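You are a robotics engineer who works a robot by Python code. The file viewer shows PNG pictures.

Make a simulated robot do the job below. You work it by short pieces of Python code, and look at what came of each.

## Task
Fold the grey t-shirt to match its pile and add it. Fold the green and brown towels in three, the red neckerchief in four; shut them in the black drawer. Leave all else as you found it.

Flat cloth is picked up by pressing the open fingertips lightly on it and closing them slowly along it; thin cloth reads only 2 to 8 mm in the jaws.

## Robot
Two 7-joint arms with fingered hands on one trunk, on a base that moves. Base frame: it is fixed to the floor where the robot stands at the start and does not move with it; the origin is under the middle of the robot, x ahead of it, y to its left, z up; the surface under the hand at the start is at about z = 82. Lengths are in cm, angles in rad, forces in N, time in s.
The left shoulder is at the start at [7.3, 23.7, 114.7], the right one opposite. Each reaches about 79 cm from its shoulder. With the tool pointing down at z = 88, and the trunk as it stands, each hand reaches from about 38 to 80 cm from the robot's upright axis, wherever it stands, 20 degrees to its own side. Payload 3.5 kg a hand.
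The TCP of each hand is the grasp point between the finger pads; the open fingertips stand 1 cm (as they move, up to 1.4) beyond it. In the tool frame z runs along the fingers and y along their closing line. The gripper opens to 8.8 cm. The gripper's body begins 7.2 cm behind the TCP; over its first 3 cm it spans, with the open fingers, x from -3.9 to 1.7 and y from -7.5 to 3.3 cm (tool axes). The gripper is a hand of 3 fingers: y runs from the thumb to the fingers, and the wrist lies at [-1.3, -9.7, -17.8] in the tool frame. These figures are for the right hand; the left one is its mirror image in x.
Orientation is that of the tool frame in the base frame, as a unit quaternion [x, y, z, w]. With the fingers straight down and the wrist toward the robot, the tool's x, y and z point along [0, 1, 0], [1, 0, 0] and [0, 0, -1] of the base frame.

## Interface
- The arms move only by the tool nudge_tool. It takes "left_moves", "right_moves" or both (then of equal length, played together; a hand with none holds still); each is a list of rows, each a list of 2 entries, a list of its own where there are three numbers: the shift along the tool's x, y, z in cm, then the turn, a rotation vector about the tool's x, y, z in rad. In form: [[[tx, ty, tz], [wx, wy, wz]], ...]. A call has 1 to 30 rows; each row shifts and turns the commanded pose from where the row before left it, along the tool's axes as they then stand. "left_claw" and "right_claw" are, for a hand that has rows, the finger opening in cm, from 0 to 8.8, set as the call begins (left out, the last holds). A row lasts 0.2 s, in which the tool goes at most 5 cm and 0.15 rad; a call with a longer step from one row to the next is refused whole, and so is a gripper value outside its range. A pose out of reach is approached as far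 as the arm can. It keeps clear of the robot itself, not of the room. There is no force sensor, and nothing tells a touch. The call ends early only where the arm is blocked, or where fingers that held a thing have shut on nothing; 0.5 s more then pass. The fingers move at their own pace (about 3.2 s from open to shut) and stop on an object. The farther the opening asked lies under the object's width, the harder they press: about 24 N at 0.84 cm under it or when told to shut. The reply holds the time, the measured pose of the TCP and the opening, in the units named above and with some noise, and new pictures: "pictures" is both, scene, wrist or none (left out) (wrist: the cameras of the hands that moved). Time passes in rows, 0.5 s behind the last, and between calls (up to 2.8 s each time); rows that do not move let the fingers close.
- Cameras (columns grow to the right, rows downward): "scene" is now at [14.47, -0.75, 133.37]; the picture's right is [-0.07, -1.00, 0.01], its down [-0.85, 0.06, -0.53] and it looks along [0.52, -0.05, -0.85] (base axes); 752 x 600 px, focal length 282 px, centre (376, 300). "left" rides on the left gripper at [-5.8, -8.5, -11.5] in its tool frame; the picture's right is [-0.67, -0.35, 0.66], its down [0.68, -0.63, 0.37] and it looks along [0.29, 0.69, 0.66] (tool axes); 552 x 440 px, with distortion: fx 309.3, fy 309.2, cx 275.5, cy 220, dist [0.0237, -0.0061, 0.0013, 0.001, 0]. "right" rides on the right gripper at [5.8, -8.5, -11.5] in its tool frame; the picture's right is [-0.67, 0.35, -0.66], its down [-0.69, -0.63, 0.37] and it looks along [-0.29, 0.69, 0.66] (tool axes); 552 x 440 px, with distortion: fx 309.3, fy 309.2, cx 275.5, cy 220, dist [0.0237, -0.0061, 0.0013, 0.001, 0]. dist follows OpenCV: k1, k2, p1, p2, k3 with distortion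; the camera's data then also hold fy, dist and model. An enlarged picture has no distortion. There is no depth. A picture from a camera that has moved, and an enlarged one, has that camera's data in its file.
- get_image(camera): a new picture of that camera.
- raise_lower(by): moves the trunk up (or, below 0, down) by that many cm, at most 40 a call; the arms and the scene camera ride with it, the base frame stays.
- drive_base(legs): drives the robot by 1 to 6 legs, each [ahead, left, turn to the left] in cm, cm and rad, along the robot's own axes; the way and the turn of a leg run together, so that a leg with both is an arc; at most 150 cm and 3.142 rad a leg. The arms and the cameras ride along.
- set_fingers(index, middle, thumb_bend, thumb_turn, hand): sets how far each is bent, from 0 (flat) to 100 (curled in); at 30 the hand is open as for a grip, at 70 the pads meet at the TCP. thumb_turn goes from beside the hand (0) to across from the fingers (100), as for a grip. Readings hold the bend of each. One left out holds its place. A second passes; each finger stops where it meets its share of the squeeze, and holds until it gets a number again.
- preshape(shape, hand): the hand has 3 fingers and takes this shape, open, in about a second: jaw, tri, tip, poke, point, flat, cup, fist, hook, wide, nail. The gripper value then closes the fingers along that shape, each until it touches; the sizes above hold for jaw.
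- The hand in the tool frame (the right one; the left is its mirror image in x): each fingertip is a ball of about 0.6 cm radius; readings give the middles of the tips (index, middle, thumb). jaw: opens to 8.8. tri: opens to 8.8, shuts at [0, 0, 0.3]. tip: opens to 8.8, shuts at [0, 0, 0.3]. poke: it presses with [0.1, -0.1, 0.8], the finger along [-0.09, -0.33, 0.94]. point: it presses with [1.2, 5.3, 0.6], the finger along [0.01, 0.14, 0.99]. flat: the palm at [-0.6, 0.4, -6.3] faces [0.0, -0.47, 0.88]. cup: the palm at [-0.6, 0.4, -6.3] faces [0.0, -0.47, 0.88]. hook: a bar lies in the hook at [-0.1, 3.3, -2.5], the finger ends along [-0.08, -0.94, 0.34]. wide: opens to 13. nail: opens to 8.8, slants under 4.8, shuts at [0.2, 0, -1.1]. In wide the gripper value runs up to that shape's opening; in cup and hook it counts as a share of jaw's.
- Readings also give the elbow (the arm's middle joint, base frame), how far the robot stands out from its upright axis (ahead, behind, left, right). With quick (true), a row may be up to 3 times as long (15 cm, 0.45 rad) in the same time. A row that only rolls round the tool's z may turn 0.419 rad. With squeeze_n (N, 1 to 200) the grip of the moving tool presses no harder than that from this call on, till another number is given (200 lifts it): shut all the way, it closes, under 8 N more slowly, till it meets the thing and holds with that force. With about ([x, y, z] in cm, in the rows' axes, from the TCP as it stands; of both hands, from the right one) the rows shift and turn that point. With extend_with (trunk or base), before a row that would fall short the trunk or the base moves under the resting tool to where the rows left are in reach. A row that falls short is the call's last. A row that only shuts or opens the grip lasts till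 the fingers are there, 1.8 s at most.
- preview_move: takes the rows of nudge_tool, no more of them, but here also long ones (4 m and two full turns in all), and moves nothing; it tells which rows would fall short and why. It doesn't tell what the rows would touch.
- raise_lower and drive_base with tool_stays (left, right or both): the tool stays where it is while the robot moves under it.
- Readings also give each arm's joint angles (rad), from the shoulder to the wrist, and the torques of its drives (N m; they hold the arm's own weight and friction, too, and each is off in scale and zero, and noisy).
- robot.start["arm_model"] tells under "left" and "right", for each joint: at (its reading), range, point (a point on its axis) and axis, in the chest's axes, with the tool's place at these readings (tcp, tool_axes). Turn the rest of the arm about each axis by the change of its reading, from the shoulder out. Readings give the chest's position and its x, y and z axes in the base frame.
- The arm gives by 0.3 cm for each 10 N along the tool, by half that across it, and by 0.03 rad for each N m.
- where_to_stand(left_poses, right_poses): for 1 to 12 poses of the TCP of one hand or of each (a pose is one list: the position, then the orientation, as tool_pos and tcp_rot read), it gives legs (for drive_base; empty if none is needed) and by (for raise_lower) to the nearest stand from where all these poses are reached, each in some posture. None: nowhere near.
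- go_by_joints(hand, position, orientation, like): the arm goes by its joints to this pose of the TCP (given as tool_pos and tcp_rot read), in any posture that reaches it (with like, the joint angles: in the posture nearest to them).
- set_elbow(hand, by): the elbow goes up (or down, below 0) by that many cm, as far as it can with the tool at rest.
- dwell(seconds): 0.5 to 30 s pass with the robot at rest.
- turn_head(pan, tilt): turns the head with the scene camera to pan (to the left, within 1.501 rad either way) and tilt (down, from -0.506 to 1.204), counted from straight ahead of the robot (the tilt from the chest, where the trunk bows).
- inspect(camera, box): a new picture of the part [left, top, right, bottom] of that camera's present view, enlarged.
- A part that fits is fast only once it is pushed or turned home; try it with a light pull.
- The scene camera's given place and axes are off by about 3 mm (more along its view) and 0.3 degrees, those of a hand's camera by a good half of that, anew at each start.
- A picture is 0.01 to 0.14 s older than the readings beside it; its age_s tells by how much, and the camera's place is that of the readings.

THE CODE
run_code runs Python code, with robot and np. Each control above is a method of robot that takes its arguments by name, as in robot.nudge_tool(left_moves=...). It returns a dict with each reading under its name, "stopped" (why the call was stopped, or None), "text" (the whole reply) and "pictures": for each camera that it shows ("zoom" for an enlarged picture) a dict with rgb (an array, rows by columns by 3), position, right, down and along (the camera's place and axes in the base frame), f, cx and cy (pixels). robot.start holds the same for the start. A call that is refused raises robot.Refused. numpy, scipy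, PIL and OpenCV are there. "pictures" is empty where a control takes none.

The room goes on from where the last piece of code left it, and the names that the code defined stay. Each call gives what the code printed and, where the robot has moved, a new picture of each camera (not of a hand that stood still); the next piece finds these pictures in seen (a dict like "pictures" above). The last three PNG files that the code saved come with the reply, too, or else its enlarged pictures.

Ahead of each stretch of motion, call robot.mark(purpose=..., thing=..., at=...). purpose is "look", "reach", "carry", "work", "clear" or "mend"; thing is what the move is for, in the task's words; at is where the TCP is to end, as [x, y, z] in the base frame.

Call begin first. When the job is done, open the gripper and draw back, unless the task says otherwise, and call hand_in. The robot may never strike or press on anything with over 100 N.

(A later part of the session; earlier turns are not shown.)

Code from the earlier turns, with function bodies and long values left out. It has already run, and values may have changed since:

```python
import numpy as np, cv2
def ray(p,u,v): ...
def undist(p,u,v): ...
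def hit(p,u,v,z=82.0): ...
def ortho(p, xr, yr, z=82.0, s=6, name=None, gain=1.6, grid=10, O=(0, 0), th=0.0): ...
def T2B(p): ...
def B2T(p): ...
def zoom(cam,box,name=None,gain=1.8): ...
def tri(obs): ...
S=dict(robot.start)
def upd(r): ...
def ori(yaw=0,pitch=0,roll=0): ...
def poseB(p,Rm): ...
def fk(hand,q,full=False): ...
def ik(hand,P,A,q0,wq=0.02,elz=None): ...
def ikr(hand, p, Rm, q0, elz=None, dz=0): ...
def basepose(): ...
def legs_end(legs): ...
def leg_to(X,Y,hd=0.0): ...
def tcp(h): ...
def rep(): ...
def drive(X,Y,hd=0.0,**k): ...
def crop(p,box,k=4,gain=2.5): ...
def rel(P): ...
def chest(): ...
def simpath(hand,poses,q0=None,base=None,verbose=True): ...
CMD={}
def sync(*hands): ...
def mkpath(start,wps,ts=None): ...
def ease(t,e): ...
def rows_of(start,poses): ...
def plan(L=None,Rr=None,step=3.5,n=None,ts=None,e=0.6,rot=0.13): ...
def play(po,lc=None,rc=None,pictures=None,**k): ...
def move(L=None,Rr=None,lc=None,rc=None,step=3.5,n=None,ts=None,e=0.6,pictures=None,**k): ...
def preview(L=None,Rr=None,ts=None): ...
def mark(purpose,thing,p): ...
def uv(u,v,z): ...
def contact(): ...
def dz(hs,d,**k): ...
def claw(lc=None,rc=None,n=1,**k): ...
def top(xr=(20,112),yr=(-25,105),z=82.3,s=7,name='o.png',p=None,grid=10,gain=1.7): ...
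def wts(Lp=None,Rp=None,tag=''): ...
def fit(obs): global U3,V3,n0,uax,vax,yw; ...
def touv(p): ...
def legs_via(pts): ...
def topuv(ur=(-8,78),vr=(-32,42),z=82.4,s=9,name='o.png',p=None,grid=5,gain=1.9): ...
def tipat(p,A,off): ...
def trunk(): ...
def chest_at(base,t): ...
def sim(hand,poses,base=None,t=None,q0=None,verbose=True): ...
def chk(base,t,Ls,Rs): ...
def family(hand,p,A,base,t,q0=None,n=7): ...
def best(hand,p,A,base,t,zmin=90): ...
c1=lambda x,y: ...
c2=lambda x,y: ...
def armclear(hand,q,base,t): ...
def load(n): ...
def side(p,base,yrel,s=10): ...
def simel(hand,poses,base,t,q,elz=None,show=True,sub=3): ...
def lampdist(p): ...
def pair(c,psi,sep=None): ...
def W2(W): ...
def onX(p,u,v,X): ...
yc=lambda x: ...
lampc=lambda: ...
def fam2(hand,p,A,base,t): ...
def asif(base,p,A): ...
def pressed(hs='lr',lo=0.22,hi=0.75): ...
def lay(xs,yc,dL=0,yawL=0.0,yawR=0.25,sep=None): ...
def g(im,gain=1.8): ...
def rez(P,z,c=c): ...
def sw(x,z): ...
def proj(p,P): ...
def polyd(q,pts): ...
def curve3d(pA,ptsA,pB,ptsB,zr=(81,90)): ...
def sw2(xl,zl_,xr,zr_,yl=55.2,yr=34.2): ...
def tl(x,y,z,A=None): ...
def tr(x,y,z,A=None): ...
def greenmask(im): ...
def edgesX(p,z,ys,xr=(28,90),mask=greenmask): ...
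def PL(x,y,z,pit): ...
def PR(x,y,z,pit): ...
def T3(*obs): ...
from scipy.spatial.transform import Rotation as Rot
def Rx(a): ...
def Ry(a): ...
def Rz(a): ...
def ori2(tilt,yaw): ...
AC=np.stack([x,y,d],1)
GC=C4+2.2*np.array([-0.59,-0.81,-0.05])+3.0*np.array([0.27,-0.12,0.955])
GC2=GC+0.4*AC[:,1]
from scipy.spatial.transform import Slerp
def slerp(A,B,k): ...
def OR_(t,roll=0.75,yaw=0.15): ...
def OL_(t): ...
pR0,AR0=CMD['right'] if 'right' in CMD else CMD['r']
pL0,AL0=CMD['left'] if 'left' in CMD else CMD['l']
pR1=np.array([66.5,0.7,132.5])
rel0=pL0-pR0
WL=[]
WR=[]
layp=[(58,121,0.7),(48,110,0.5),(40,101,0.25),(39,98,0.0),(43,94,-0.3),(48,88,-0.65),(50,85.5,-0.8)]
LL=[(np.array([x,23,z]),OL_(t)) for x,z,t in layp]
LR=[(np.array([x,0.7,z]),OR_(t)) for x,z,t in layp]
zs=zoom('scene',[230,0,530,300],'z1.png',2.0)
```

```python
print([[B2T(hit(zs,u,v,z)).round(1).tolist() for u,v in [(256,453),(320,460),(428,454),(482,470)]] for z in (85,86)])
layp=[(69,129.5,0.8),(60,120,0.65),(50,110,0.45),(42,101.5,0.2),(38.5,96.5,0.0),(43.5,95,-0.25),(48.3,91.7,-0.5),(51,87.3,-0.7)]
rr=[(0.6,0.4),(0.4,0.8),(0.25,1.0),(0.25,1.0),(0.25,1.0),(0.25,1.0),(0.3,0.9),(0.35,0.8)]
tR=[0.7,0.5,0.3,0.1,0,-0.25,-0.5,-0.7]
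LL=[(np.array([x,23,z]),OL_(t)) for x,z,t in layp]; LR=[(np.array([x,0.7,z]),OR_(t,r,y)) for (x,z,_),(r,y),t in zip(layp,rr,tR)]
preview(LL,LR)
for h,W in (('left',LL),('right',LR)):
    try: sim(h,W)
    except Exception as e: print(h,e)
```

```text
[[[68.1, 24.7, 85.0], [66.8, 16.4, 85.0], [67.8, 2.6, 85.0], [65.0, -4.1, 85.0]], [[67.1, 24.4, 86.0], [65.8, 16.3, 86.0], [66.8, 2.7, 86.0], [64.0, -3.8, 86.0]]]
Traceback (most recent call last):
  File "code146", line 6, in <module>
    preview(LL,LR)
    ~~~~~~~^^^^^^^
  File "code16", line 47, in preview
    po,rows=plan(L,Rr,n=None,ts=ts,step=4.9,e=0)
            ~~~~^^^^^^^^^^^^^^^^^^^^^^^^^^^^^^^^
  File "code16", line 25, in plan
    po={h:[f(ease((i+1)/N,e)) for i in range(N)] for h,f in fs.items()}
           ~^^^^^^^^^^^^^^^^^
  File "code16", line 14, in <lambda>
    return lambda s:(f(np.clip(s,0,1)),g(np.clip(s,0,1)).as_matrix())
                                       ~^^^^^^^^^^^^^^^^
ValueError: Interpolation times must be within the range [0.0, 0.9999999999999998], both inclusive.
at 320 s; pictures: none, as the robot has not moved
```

```python
if '_ease0' not in globals():
    _ease0=ease
    def ease(s,e): return min(_ease0(s,e),1-1e-10)
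preview(LL,LR)
for h,W in (('left',LL),('right',LR)):
    try: sim(h,W)
    except Exception as e: print(h,repr(e))
```

```text
every row is in reach
left fingertips at the last pose, as now bent (base frame): [[55.6, -0.3, 86.8], [56.1, 1.2, 86.8], [55.2, 0.6, 87.4]]
right fingertips at the last pose, as now bent (base frame): [[46.9, -19.4, 87.2], [47.0, -20.3, 86.6], [45.8, -20.1, 87.5]]
l [ 69.   23.  129.5] q [ 2.41  0.89 -2.12  1.55  0.94 -0.89  2.06] err 0.0 0.0 elbow [ 28.  42. 140.] wrist [ 49.  24. 135.]
l [ 60  23 120] q [ 2.43  1.   -2.16  1.99  0.97 -1.14  2.31] err 0.0 0.0 elbow [ 26.  45. 141.] wrist [ 42.  24. 128.]
l [ 50  23 110] q [ 2.41  0.99 -2.21  2.34  1.04 -1.33  2.57] err 0.0 0.0 elbow [ 27.  45. 140.] wrist [ 34.  24. 122.]
l [ 42.   23.  101.5] q [ 2.35  0.88 -2.27  2.49  1.08 -1.32  2.75] err 0.0 0.0 elbow [ 29.  43. 139.] wrist [ 29.  24. 117.]
l [38.5 23.  96.5] q [ 2.25  0.84 -2.27  2.48  1.11 -1.21  2.7 ] err 0.0 0.0 elbow [ 31.  42. 137.] wrist [ 29.  24. 114.]
l [43.5 23.  95. ] q [ 2.15  0.89 -2.2   2.14  1.49 -0.92  2.03] err 0.0 0.0 elbow [ 32.  44. 134.] wrist [ 39.  24. 115.]
l [48.3 23.  91.7] q [ 1.9   0.82 -2.02  1.72  1.99 -1.04  1.46] err 0.0 0.0 elbow [ 35.  44. 128.] wrist [ 48.  24. 112.]
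l [51.  23.  87.3] q [ 1.7   0.67 -1.92  1.31  2.28 -1.24  1.18] err 0.0 0.0 elbow [ 37.  41. 121.] wrist [ 55.  24. 107.]
r [ 69.    0.7 129.5] q [ 1.34  0.67 -0.31  1.32  1.45 -0.92  0.28] err 0.0 0.0 elbow [ 35. -24. 115.] wrist [ 55. -13. 133.]
r [ 60.    0.7 120. ] q [ 1.15  0.85 -0.39  1.71  1.6  -1.11  0.23] err 0.0 0.0 elbow [ 32. -30. 112.] wrist [ 48. -13. 129.]
r [ 50.    0.7 110. ] q [ 0.98  0.99 -0.48  2.06  1.65 -1.21  0.36] err 0.0 0.0 elbow [ 27. -34. 110.] wrist [ 42. -12. 123.]
r [ 42.    0.7 101.5] q [ 0.75  1.04 -0.53  2.27  1.58 -1.18  0.5 ] err 0.0 0.0 elbow [ 23. -36. 107.] wrist [ 36. -12. 116.]
r [38.5  0.7 96.5] q [ 0.62  1.03 -0.57  2.32  1.52 -1.15  0.51] err 0.0 0.0 elbow [ 20. -37. 105.] wrist [ 34. -12. 112.]
r [43.5  0.7 95. ] q [ 0.78  0.92 -0.64  1.97  1.85 -1.28  0.42] err 0.0 0.0 elbow [ 25. -34. 105.] wrist [ 43. -12. 111.]
r [48.3  0.7 91.7] q [ 0.89  0.79 -0.71  1.57  2.04 -1.4   0.42] err 0.0 0.0 elbow [ 28. -30. 104.] wrist [ 51. -13. 107.]
r [51.   0.7 87.3] q [ 0.95  0.66 -0.76  1.22  2.15 -1.49  0.44] err 0.0 0.0 elbow [ 30. -26. 104.] wrist [ 56. -13. 102.]
at 322 s; pictures: scene
```

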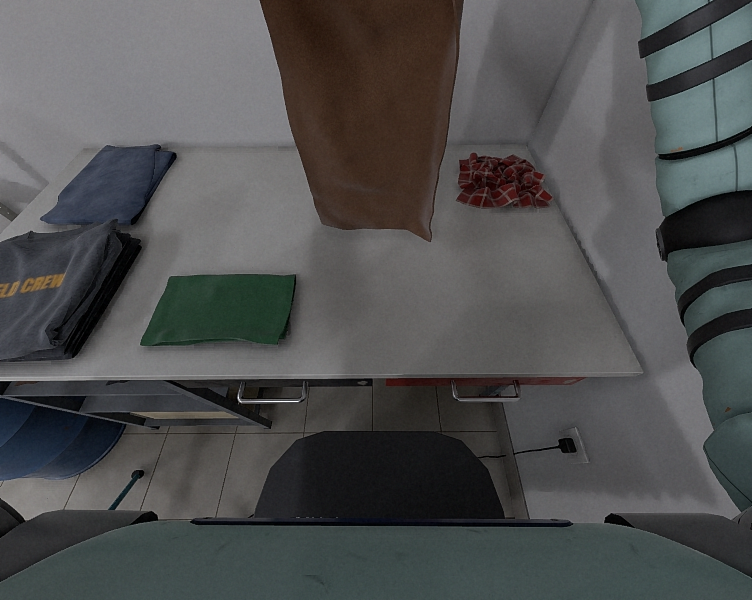

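```python
W1L=[(np.array([71,23,130.5]),OL_(0.8))]; W1R=[(np.array([71,0.7,130.5]),OR_(0.55,0.3,1.0))]
preview(W1L,W1R)
mark('work','brown towel',[71,12,130.5])
move(W1L,W1R,step=1.0)
rep()
zs=zoom('scene',[230,0,530,300],'z1.png',2.0)
```

```text
every row is in reach
left fingertips at the last pose, as now bent (base frame): [[74.2, -8.7, 130.3], [74.8, -7.4, 130.2], [73.9, -7.9, 129.7]]
right fingertips at the last pose, as now bent (base frame): [[65.2, -27.7, 130.2], [65.7, -28.6, 130.6], [64.5, -28.7, 129.7]]
t 325.0 base [ 9.8400e-01  1.0656e+01 -4.0000e-03] stopped None trunk [-25.1, 20.3]
left [ 70.9   23.01 130.42] y [ 0.7  -0.01  0.72] z [ 0.72 -0.   -0.7 ] gap 0.0 elbow [ 29.  42. 140.] q [2.403, 0.89, -2.103, 1.477, 0.976, -0.845, 1.974]
right [ 70.9    0.81 130.52] y [0.33 0.8  0.49] z [ 0.5   0.3  -0.82] gap 0.0 elbow [ 37. -19. 124.] q [1.695, 0.592, -0.356, 0.801, 1.82, -1.377, -0.384]
at 325 s; pictures: scene, right, left, z1.png
```

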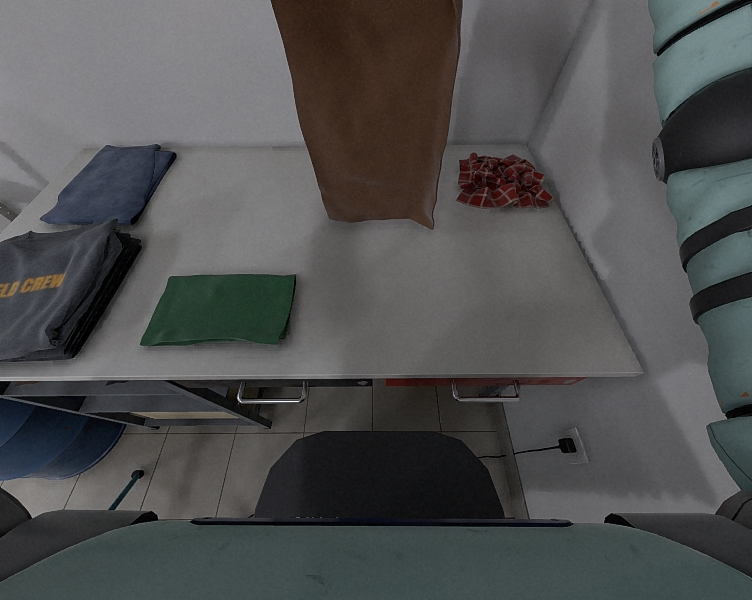

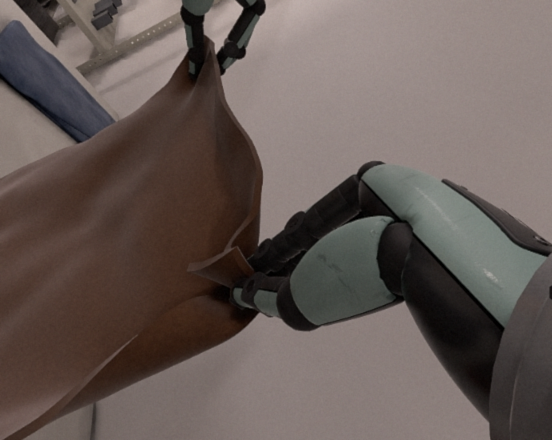

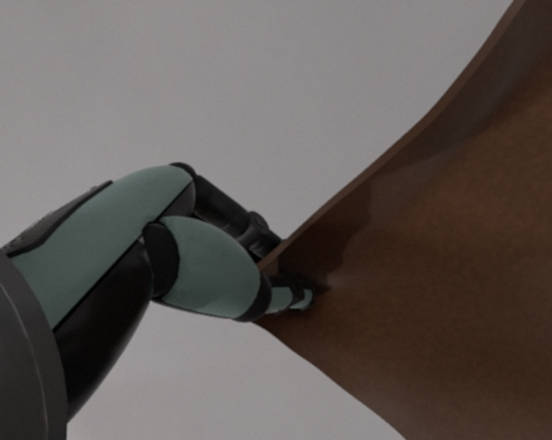

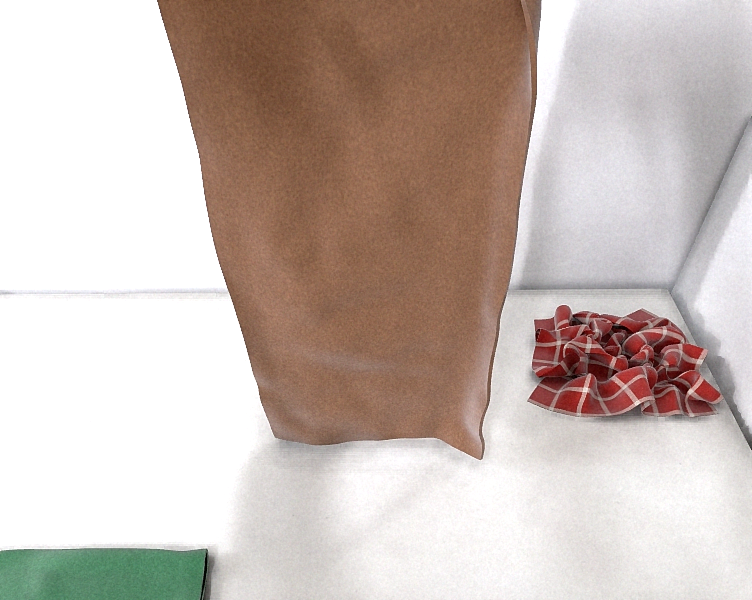

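```python
YL,YR=23.2,-0.3
WL=[(np.array([68.3,YL,128.2]),OL_(0.78)),(np.array([57.5,YL,118]),OL_(0.62))]
WR=[(np.array([68.3,YR,128.2]),OR_(0.52,0.3,1.0)),(np.array([57.5,YR,118]),OR_(0.4,0.25,1.05))]
move(WL,WR,step=2.2)
rep()
zs=zoom('scene',[230,60,530,330],'z1.png',2.0)
```

```text
t 329.4 base [ 9.8400e-01  1.0656e+01 -4.0000e-03] stopped None trunk [-25.1, 20.3]
left [ 57.33  23.13 117.97] y [ 0.81 -0.01  0.59] z [ 0.59  0.   -0.81] gap 0.0 elbow [ 26.  46. 140.] q [2.459, 1.051, -2.168, 2.135, 0.979, -1.229, 2.382]
right [ 57.35  -0.12 118.01] y [0.37 0.84 0.4 ] z [ 0.38  0.26 -0.89] gap 0.0 elbow [ 32. -30. 113.] q [1.199, 0.867, -0.394, 1.735, 1.806, -1.368, 0.126]
at 329 s; pictures: scene, right, left, z1.png
```

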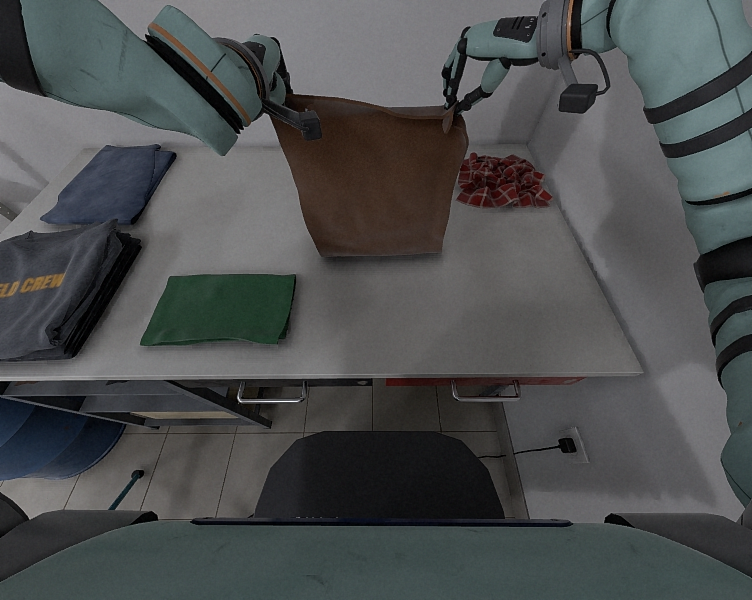

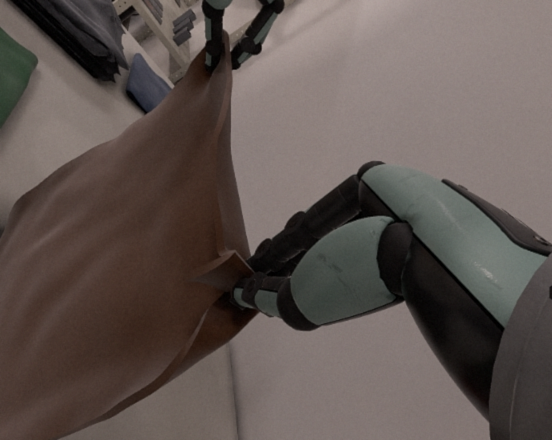

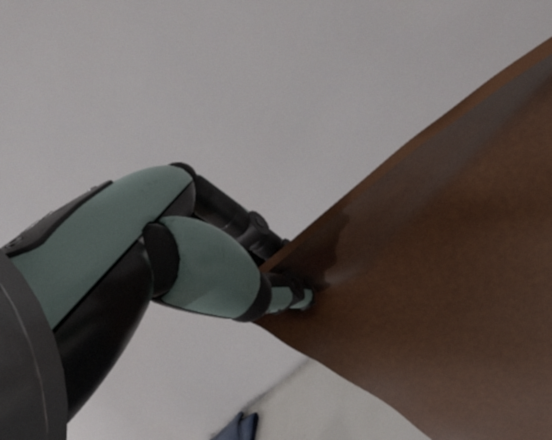

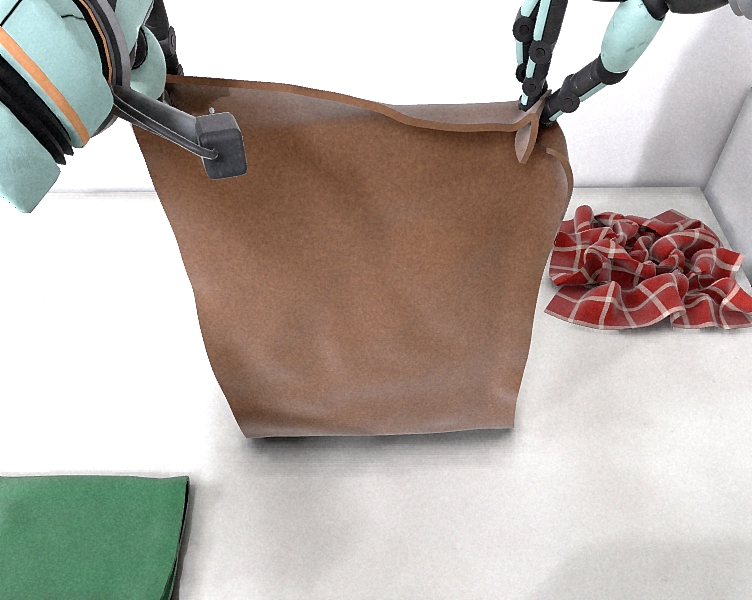

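```python
print([B2T(hit(zs,u,v,83.3)).round(1).tolist() for u,v in [(246,437),(380,433),(514,428)]])
nb=(-3.0,15.0,0.0)
layp=[(50,110.3,0.45),(42,101.8,0.2),(38.3,96.5,0.0),(43.5,95,-0.25),(48.3,91.7,-0.5),(51,87.3,-0.7)]
rr=[(0.25,1.0),(0.25,0.9),(0.25,0.9),(0.25,0.9),(0.3,0.9),(0.35,0.8)]
tR=[0.3,0.1,0,-0.25,-0.5,-0.7]
LL=[(np.array([x,YL,z]),OL_(t)) for x,z,t in layp]; LR=[(np.array([x,YR,z]),OR_(t,r,y)) for (x,z,_),(r,y),t in zip(layp,rr,tR)]
cur=lambda h:CMD[h] if h in CMD else CMD[h[0]]
preview([asif(nb,*cur('left'))]+[asif(nb,*w) for w in LL],[asif(nb,*cur('right'))]+[asif(nb,*w) for w in LR])
sim('right',[cur('right')]+LR,base=nb);
```

```text
[[59.4, 23.7, 83.3], [59.9, 8.9, 83.3], [60.5, -6.2, 83.3]]
every row is in reach
left fingertips at the last pose, as now bent (base frame): [[57.4, -5.9, 86.8], [57.9, -4.5, 86.8], [57.0, -5.1, 87.4]]
right fingertips at the last pose, as now bent (base frame): [[48.2, -26.1, 87.3], [48.3, -27.0, 86.6], [47.1, -26.7, 87.6]]
r [ 57.5  -0.3 118. ] q [ 1.19  0.86 -0.34  1.5   1.9  -1.41 -0.1 ] err 0.0 0.0 elbow [ 28. -25. 114.] wrist [ 48. -13. 130.]
r [ 50.   -0.3 110.3] q [ 0.9   0.95 -0.31  1.87  1.81 -1.32  0.12] err 0.0 0.0 elbow [ 23. -29. 109.] wrist [ 42. -13. 123.]
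r [ 42.   -0.3 101.8] q [ 0.64  1.02 -0.33  2.14  1.71 -1.27  0.39] err 0.0 0.0 elbow [ 17. -32. 106.] wrist [ 35. -13. 116.]
r [38.3 -0.3 96.5] q [ 0.49  1.02 -0.36  2.19  1.66 -1.24  0.39] err 0.0 0.0 elbow [ 14. -33. 103.] wrist [ 33. -13. 112.]
r [43.5 -0.3 95. ] q [ 0.72  0.92 -0.48  1.82  1.93 -1.42  0.37] err 0.0 0.0 elbow [ 20. -29. 104.] wrist [ 42. -13. 111.]
r [48.3 -0.3 91.7] q [ 0.88  0.75 -0.56  1.34  2.13 -1.6   0.3 ] err 0.0 0.0 elbow [ 24. -25. 104.] wrist [ 51. -14. 107.]
r [51.  -0.3 87.3] q [ 1.    0.6  -0.61  0.9   2.2  -1.7   0.3 ] err 0.0 0.0 elbow [ 28. -20. 104.] wrist [ 56. -14. 102.]
at 330 s; pictures: scene
```

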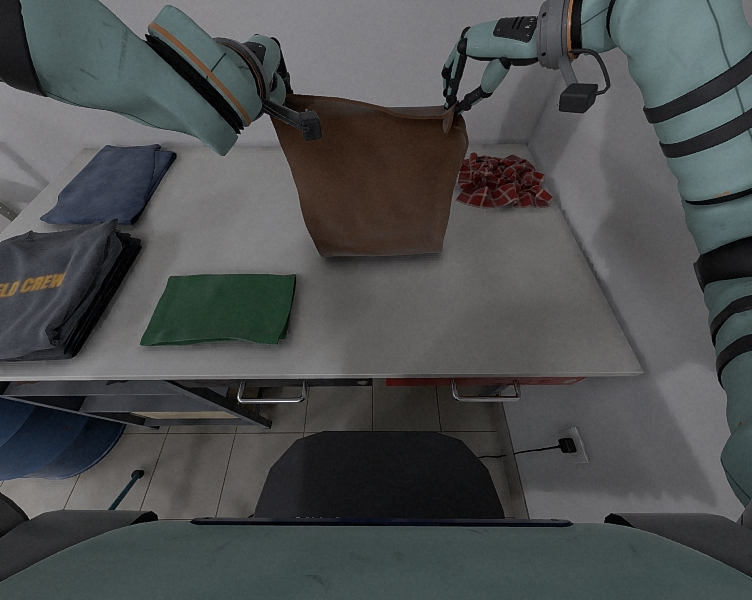

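```python
nb=(-3.0,16.5,0.0); YL,YR=21.3,-2.2
LL=[(np.array([x,YL+(1 if i==0 else 0),z]),OL_(t)) for i,(x,z,t) in enumerate(layp)]; LR=[(np.array([x,YR+(1 if i==0 else 0),z]),OR_(t,r,y)) for i,((x,z,_),(r,y),t) in enumerate(zip(layp,rr,tR))]
preview([asif(nb,*cur('left'))]+[asif(nb,*w) for w in LL],[asif(nb,*cur('right'))]+[asif(nb,*w) for w in LR])
drive(*nb,tool_stays='both'); sync(); rep()
move(LL[:2],LR[:2],step=2.4)
rep()
zs=zoom('scene',[250,110,530,360],'z1.png',2.0)
```

```text
every row is in reach
left fingertips at the last pose, as now bent (base frame): [[56.0, -9.0, 86.8], [56.5, -7.6, 86.8], [55.6, -8.2, 87.4]]
right fingertips at the last pose, as now bent (base frame): [[46.8, -29.2, 87.3], [46.9, -30.0, 86.6], [45.7, -29.8, 87.6]]
t 332.5 base [-2.4130e+00  1.6837e+01 -2.0000e-03] stopped None trunk [-25.1, 20.3]
left [ 57.48  23.17 117.91] y [ 0.81 -0.    0.58] z [ 0.58  0.   -0.81] gap 0.0 elbow [ 25.  46. 140.] q [2.4, 0.822, -2.105, 1.888, 1.061, -1.196, 2.36]
right [ 5.7500e+01 -6.0000e-02  1.1795e+02] y [0.37 0.84 0.39] z [ 0.37  0.25 -0.89] gap 0.0 elbow [ 28. -25. 114.] q [1.192, 0.894, -0.335, 1.52, 1.943, -1.417, -0.105]
t 335.8 base [-2.4000e+00  1.6832e+01 -2.0000e-03] stopped None trunk [-25.1, 20.3]
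left [ 41.96  21.25 101.83] y [0.98 0.   0.2 ] z [ 0.2  -0.   -0.98] gap 0.0 elbow [ 28.  43. 138.] q [2.318, 0.688, -2.101, 2.255, 1.267, -1.309, 2.674]
right [ 41.84  -2.04 101.83] y [0.6  0.76 0.26] z [ 0.1   0.25 -0.96] gap 0.0 elbow [ 15. -33. 107.] q [0.574, 1.124, -0.265, 2.143, 1.803, -1.218, 0.288]
at 336 s; pictures: scene, right, left, z1.png
```

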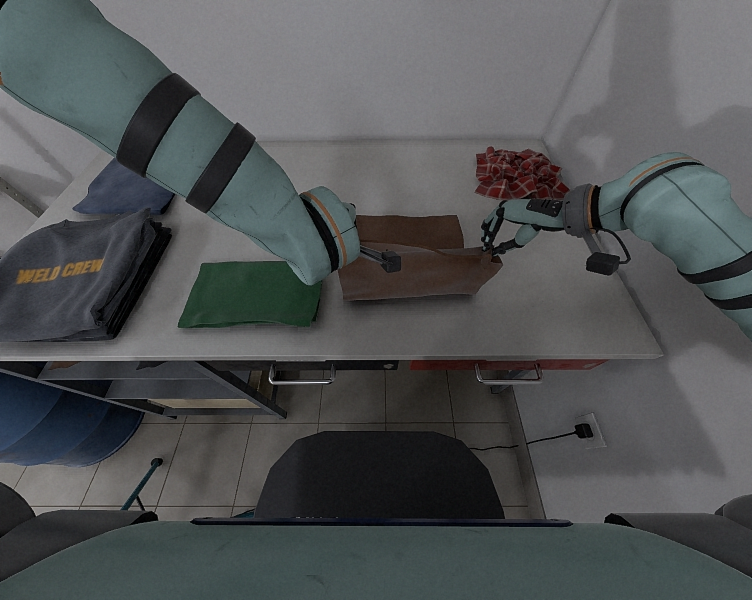

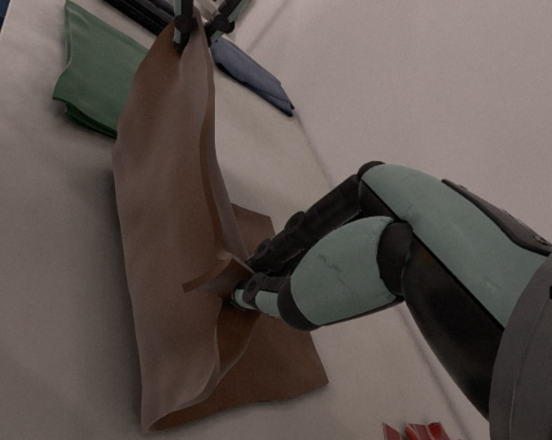

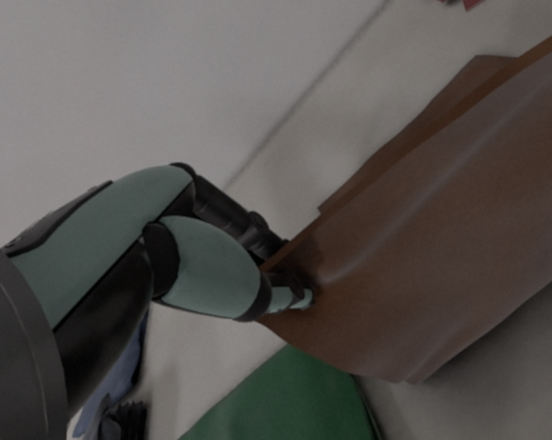

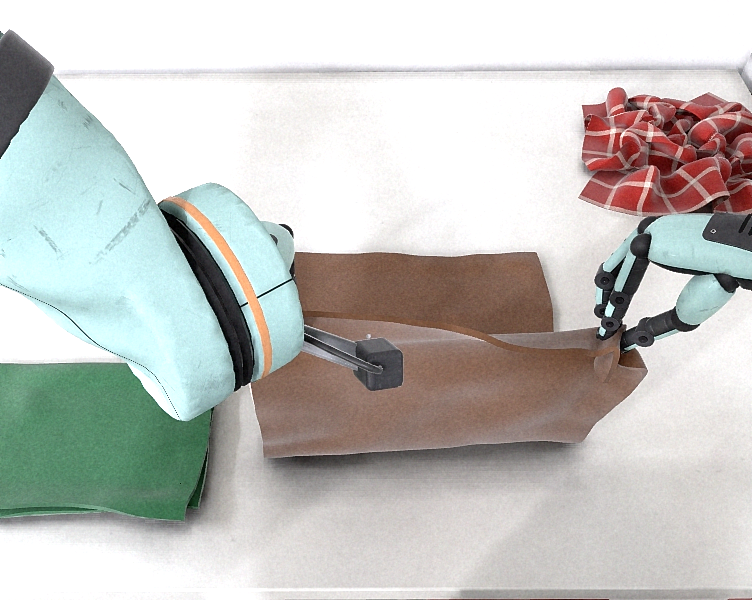

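```python
print('far',[B2T(hit(zs,u,v,82.5)).round(1).tolist() for u,v in [(296,253),(400,256),(537,253),(552,325)]])
print('bend',[B2T(hit(zs,u,v,83.5)).round(1).tolist() for u,v in [(264,458),(420,451),(583,442)]])
pr=seen['right'] if 'right' in seen else None
pr=robot.get_image(camera='right')['pictures']['right']
print('R cam',[B2T(hit(pr,u,v,82.5)).round(1).tolist() for u,v in [(270,218),(232,204),(328,383),(260,402),(190,423),(150,432)]])
zr=zoom('right',[100,200,400,440],'z3.png',2.4)
```

```text
far [[71.2, 21.8, 82.5], [70.7, 9.7, 82.5], [71.2, -6.2, 82.5], [60.0, -6.1, 82.5]]
bend [[42.6, 23.7, 83.5], [43.3, 9.2, 83.5], [44.3, -6.2, 83.5]]
R cam [[71.8, 23.5, 82.5], [62.7, 24.1, 82.5], [71.4, -5.5, 82.5], [58.2, -5.4, 82.5], [49.4, -5.5, 82.5], [45.7, -5.3, 82.5]]
at 336 s; pictures: z3.png
```

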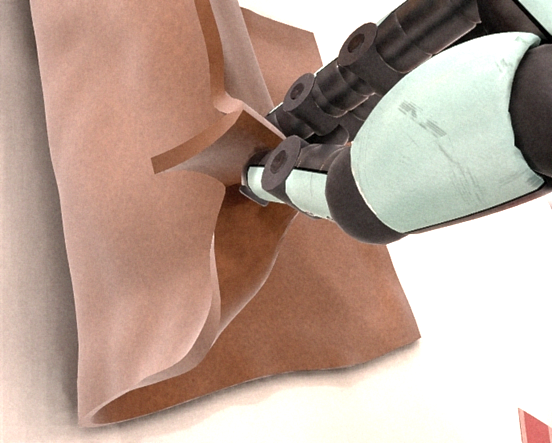

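```python
YL,YR=21.0,-2.0
pl_=[(38.0,96.8,0.0),(42.5,95.2,-0.25),(47.3,91.7,-0.5),(50.0,87.0,-0.72)]
pr_=[(38.0,95.6,0.0),(42,94.0,-0.25),(46.2,90.8,-0.5),(48.6,86.6,-0.72)]
rr=[(0.15,0.6),(0.15,0.6),(0.2,0.6),(0.3,0.6)]
LL=[(np.array([x,YL,z]),OL_(t)) for x,z,t in pl_]; LR=[(np.array([x,YR,z]),OR_(t,r,y)) for (x,z,t),(r,y) in zip(pr_,rr)]
preview(LL,LR)
mark('work','brown towel',[50,10,87])
move(LL,LR,step=2.0)
rep()
p=top((25,80),(-15,35),83.0,14,'o.png',None,5)
zr=zoom('right',[0,100,400,440],'z3.png',2.4)
```

```text
every row is in reach
left fingertips at the last pose, as now bent (base frame): [[54.0, -1.8, 86.7], [54.4, -0.3, 86.6], [53.5, -0.9, 87.2]]
right fingertips at the last pose, as now bent (base frame): [[43.7, -20.8, 86.6], [43.7, -21.9, 86.0], [42.6, -21.4, 87.0]]
t 340.0 base [-2.4000e+00  1.6832e+01 -2.0000e-03] stopped None trunk [-25.1, 20.3]
left [50.   20.95 86.96] y [ 0.76  0.   -0.66] z [-0.66  0.   -0.76] gap 0.0 elbow [ 34.  39. 119.] q [1.695, 0.41, -1.862, 0.984, 2.398, -1.37, 1.182]
right [48.5  -1.93 86.67] y [ 0.73  0.54 -0.42] z [-0.63  0.3  -0.72] gap 0.0 elbow [ 25. -23. 105.] q [0.937, 0.763, -0.703, 1.187, 2.143, -1.662, 0.581]
at 340 s; pictures: scene, right, left, o.png, z3.png
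```

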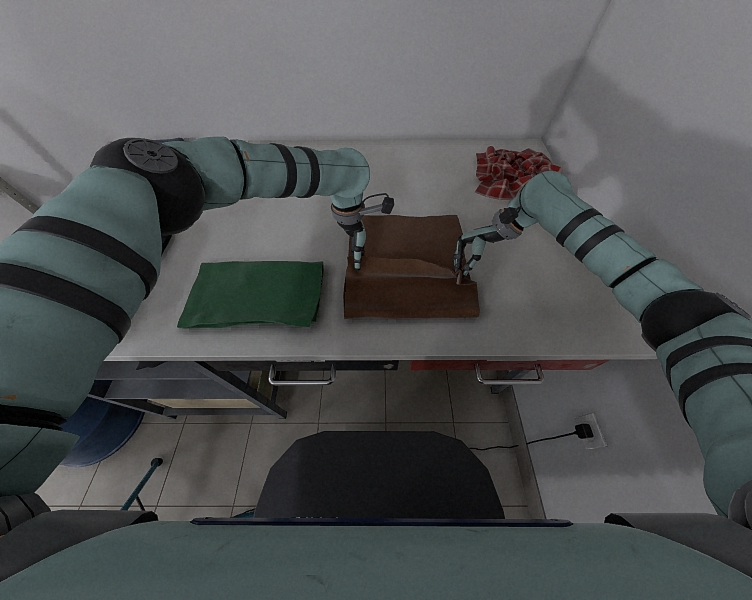

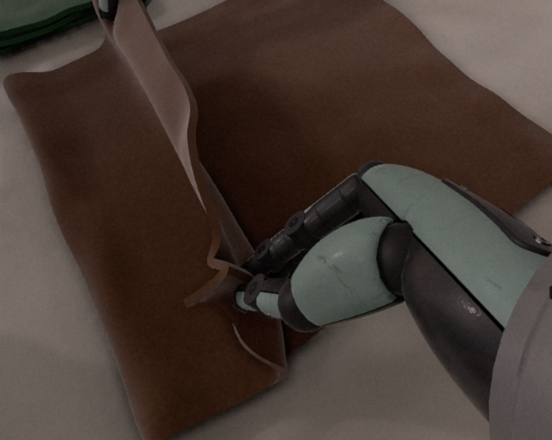

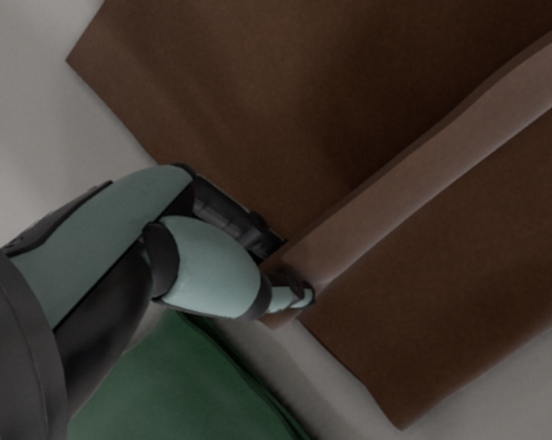

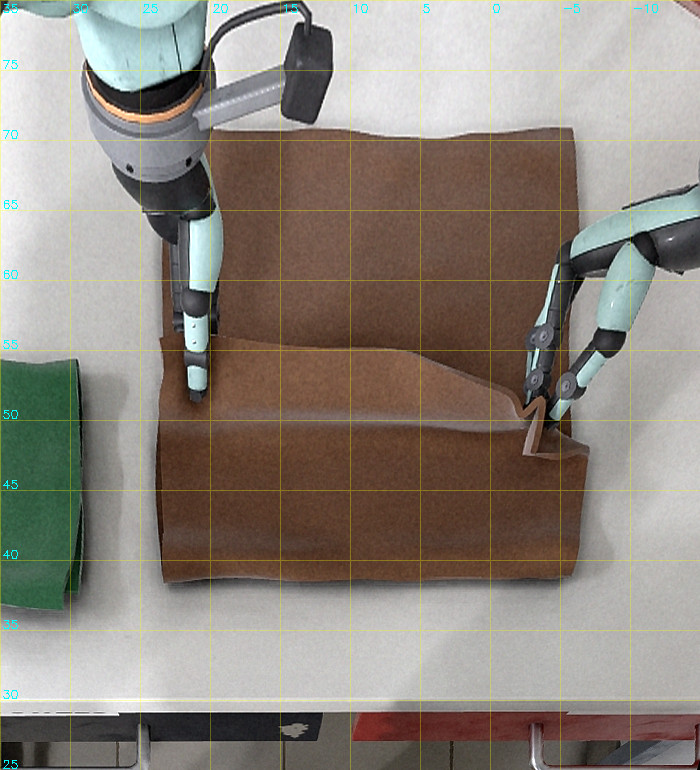

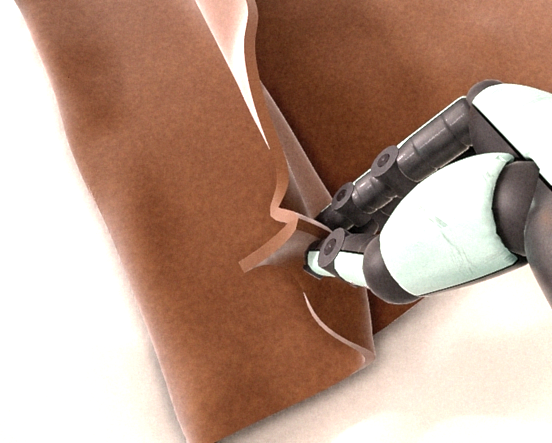

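```python
move([(np.array([50.6,21.0,85.0]),OL_(-0.75))],[(np.array([49.4,-1.8,85.2]),OR_(-0.72,0.3,0.6))],step=1.0)
mark('clear','brown towel',[57,10,89])
move([(np.array([50.8,21.0,85.2]),OL_(-0.75)),(np.array([54,21.0,86.3]),OL_(-0.7)),(np.array([58,21.0,89]),OL_(-0.4))],
     [(np.array([49.6,-1.8,85.5]),OR_(-0.72,0.3,0.6)),(np.array([52.5,-2.2,87.0]),OR_(-0.65,0.25,0.55)),(np.array([57,-2.5,89.5]),OR_(-0.4,0.1,0.3))],lc=3.0,rc=3.6,n=12)
rep()
p=top((25,80),(-15,35),83.0,14,'o.png',None,5)
zr=zoom('right',[0,100,400,440],'z3.png',2.4)
```

```text
t 344.5 base [-2.4000e+00  1.6832e+01 -2.0000e-03] stopped None trunk [-25.1, 20.3]
left [57.97 21.02 89.01] y [ 0.92 -0.   -0.39] z [-0.39 -0.   -0.92] gap 3.01 elbow [ 34.  38. 120.] q [1.735, 0.387, -1.883, 0.89, 2.152, -1.152, 1.148]
right [57.04 -2.36 89.54] y [ 0.89  0.3  -0.34] z [-0.39  0.1  -0.92] gap 3.56 elbow [ 29. -20. 109.] q [1.141, 0.724, -0.819, 1.145, 1.73, -1.538, 0.749]
at 345 s; pictures: scene, right, left, o.png, z3.png
```

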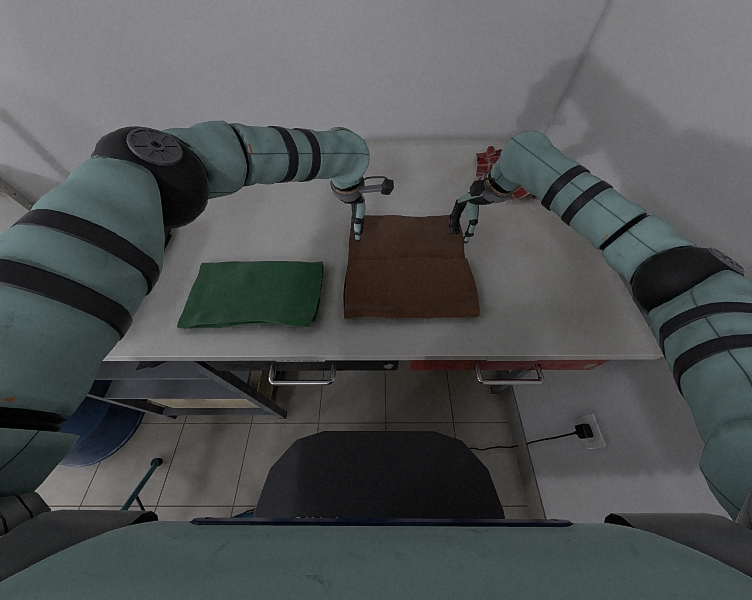

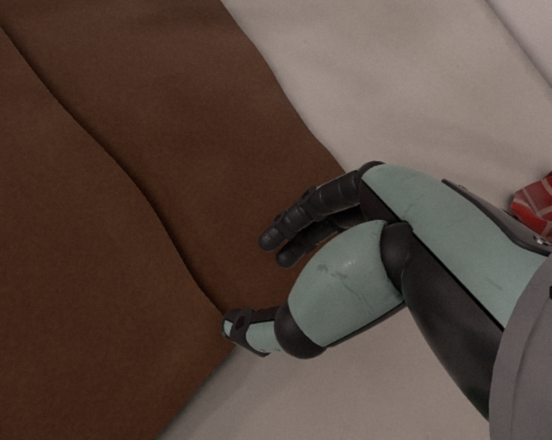

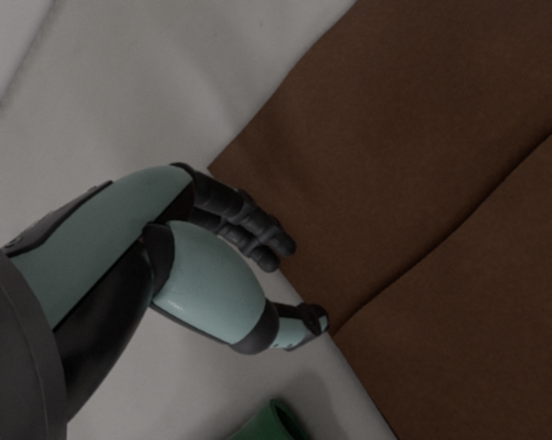

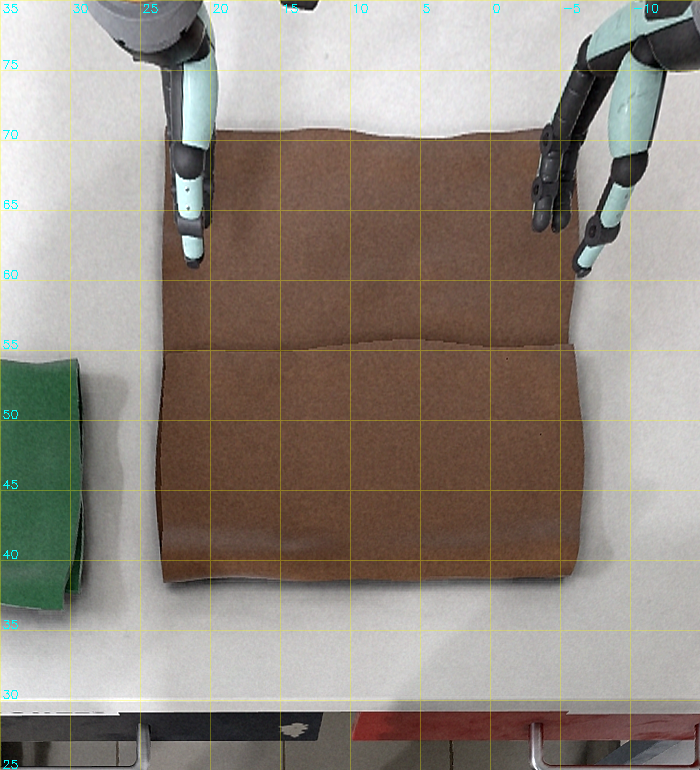

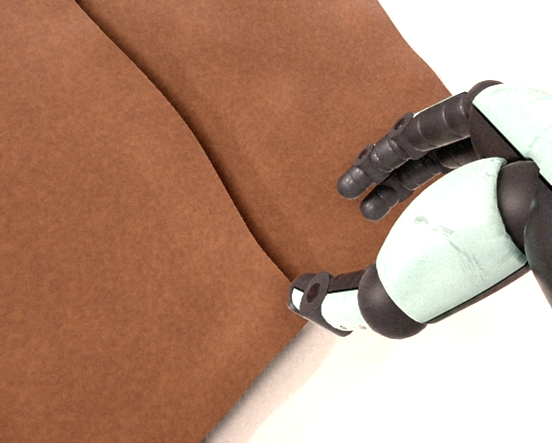

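```python
A0L=ori(-0.03,0.03); A0R=ori(0.03,0.03)
mark('reach','brown towel',[68.6,9,86.5])
move([([63.2,23.4,87],A0L)],[([63.2,0.2,87],A0R)],lc=3.6,rc=3.6,step=2.5)
drive(2.8,13.8,0.0); sync(); rep()
zl=zoom('left',[60,60,452,372],'z2.png',2.4)
zr=zoom('right',[100,60,492,372],'z3.png',2.4)
p=top((25,80),(-15,35),82.6,14,'o.png',None,5)
```

```text
t 347.7 base [ 2.565e+00  1.324e+01 -2.000e-03] stopped None trunk [-25.1, 20.3]
left [68.53 20.54 86.97] y [ 1.   -0.03  0.03] z [ 0.03  0.   -1.  ] gap 3.5 elbow [ 39.  37. 121.] q [1.775, 0.442, -2.121, 1.114, 1.422, -0.675, 1.614]
right [68.58 -2.6  87.01] y [1.   0.03 0.03] z [ 0.03  0.   -1.  ] gap 3.56 elbow [ 34. -21. 106.] q [1.112, 0.63, -0.923, 1.234, 1.007, -1.232, 1.154]
at 348 s; pictures: scene, right, left, z2.png, z3.png, o.png
```

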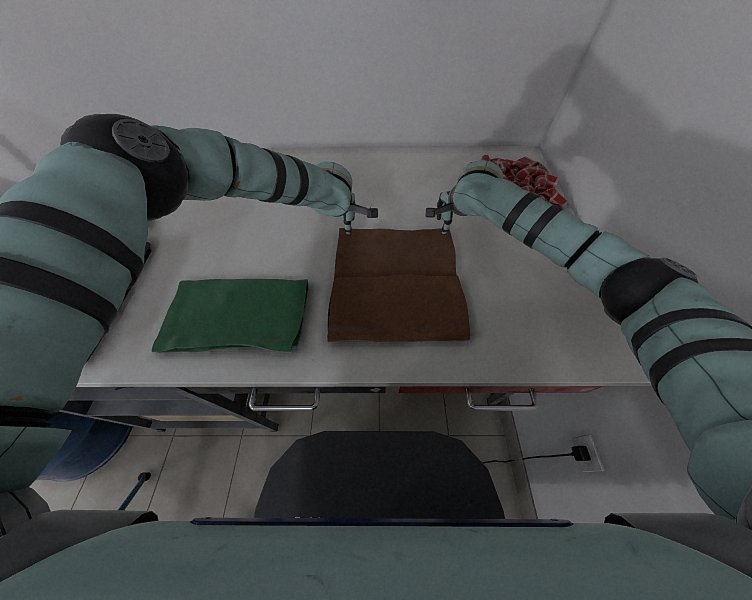

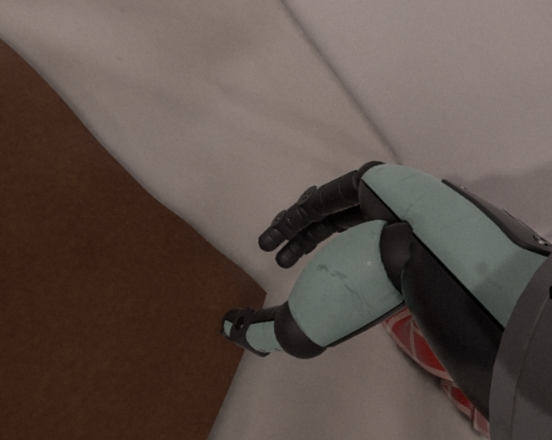

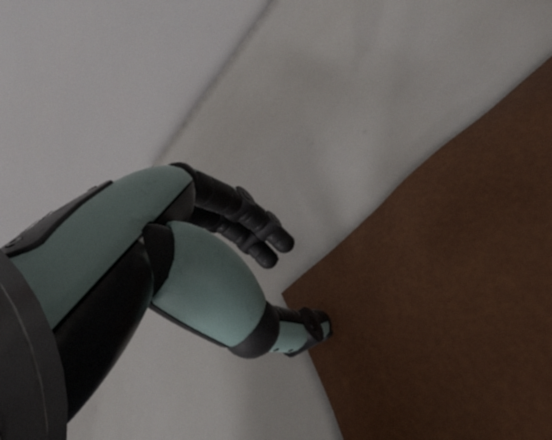

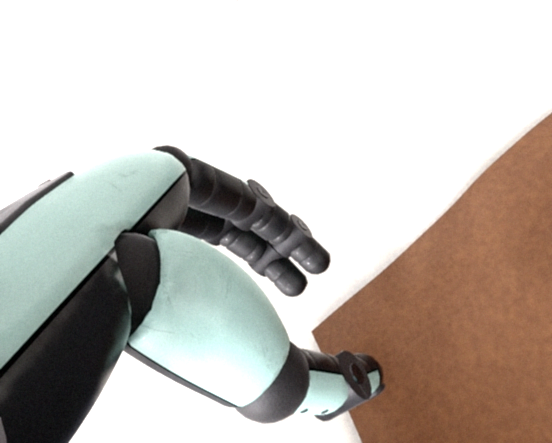

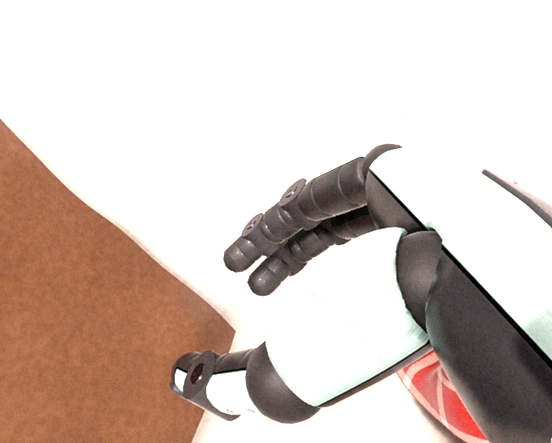

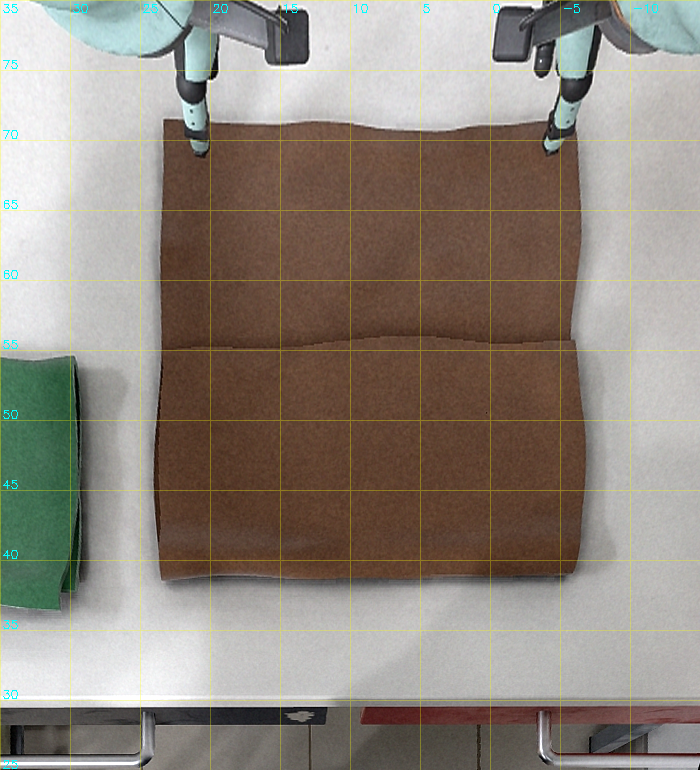

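```python
eL=[B2T(hit(zl,u,v,82.6)).round(1) for u,v in [(313,332),(350,298),(385,267)]]; eR=[B2T(hit(zr,u,v,82.6)).round(1) for u,v in [(236,330),(200,296),(160,263)]]
print(eL,eR)
xl=(eL[1][0]+71.4)/2-3.0; xr=(eR[1][0]+71.4)/2-3.0; print(xl,xr)
move([([xl,20.5,84.6],A0L),([xl,20.5,82.8],A0L)],[([xr,-2.9,84.6],A0R),([xr,-2.9,82.8],A0R)],step=1.2)
contact(); pressed()
claw(0,0)
print(S['left_fingertips'],S['right_fingertips'])
p=top((25,80),(-15,35),82.7,14,'o.png',None,5)
```

```text
[array([71.5, 23.8, 82.6]), array([71.4, 21.3, 82.6]), array([71.3, 19.1, 82.6])] [array([71.7, -5.6, 82.6]), array([71.7, -3.1, 82.6]), array([71.5, -0.7, 82.6])]
68.4 68.55000000000001
left dz [-0.23  0.07  0.46] z 83.26 gap 3.53 tips [[-0.56, 2.44, 0.31], [0.95, 2.38, 0.29], [-0.01, -2.32, 0.3]] tq [14.66, 2.3, 3.01, -2.17, 0.13, -0.12, -0.06]
right dz [-0.19  0.08  0.44] z 83.24 gap 3.56 tips [[0.48, 2.37, 0.39], [-0.94, 2.39, 0.32], [0.03, -2.47, 0.22]] tq [16.34, 2.37, 4.69, 1.16, 0.34, 0.14, -0.04]
[[-0.52, 0.33, 0.35], [1.04, 0.06, 0.31], [0.0, -0.9, 0.36]] [[0.62, 0.23, 0.32], [-0.92, 0.22, 0.31], [-0.06, -1.03, 0.28]]
at 352 s; pictures: scene, right, left, o.png
```

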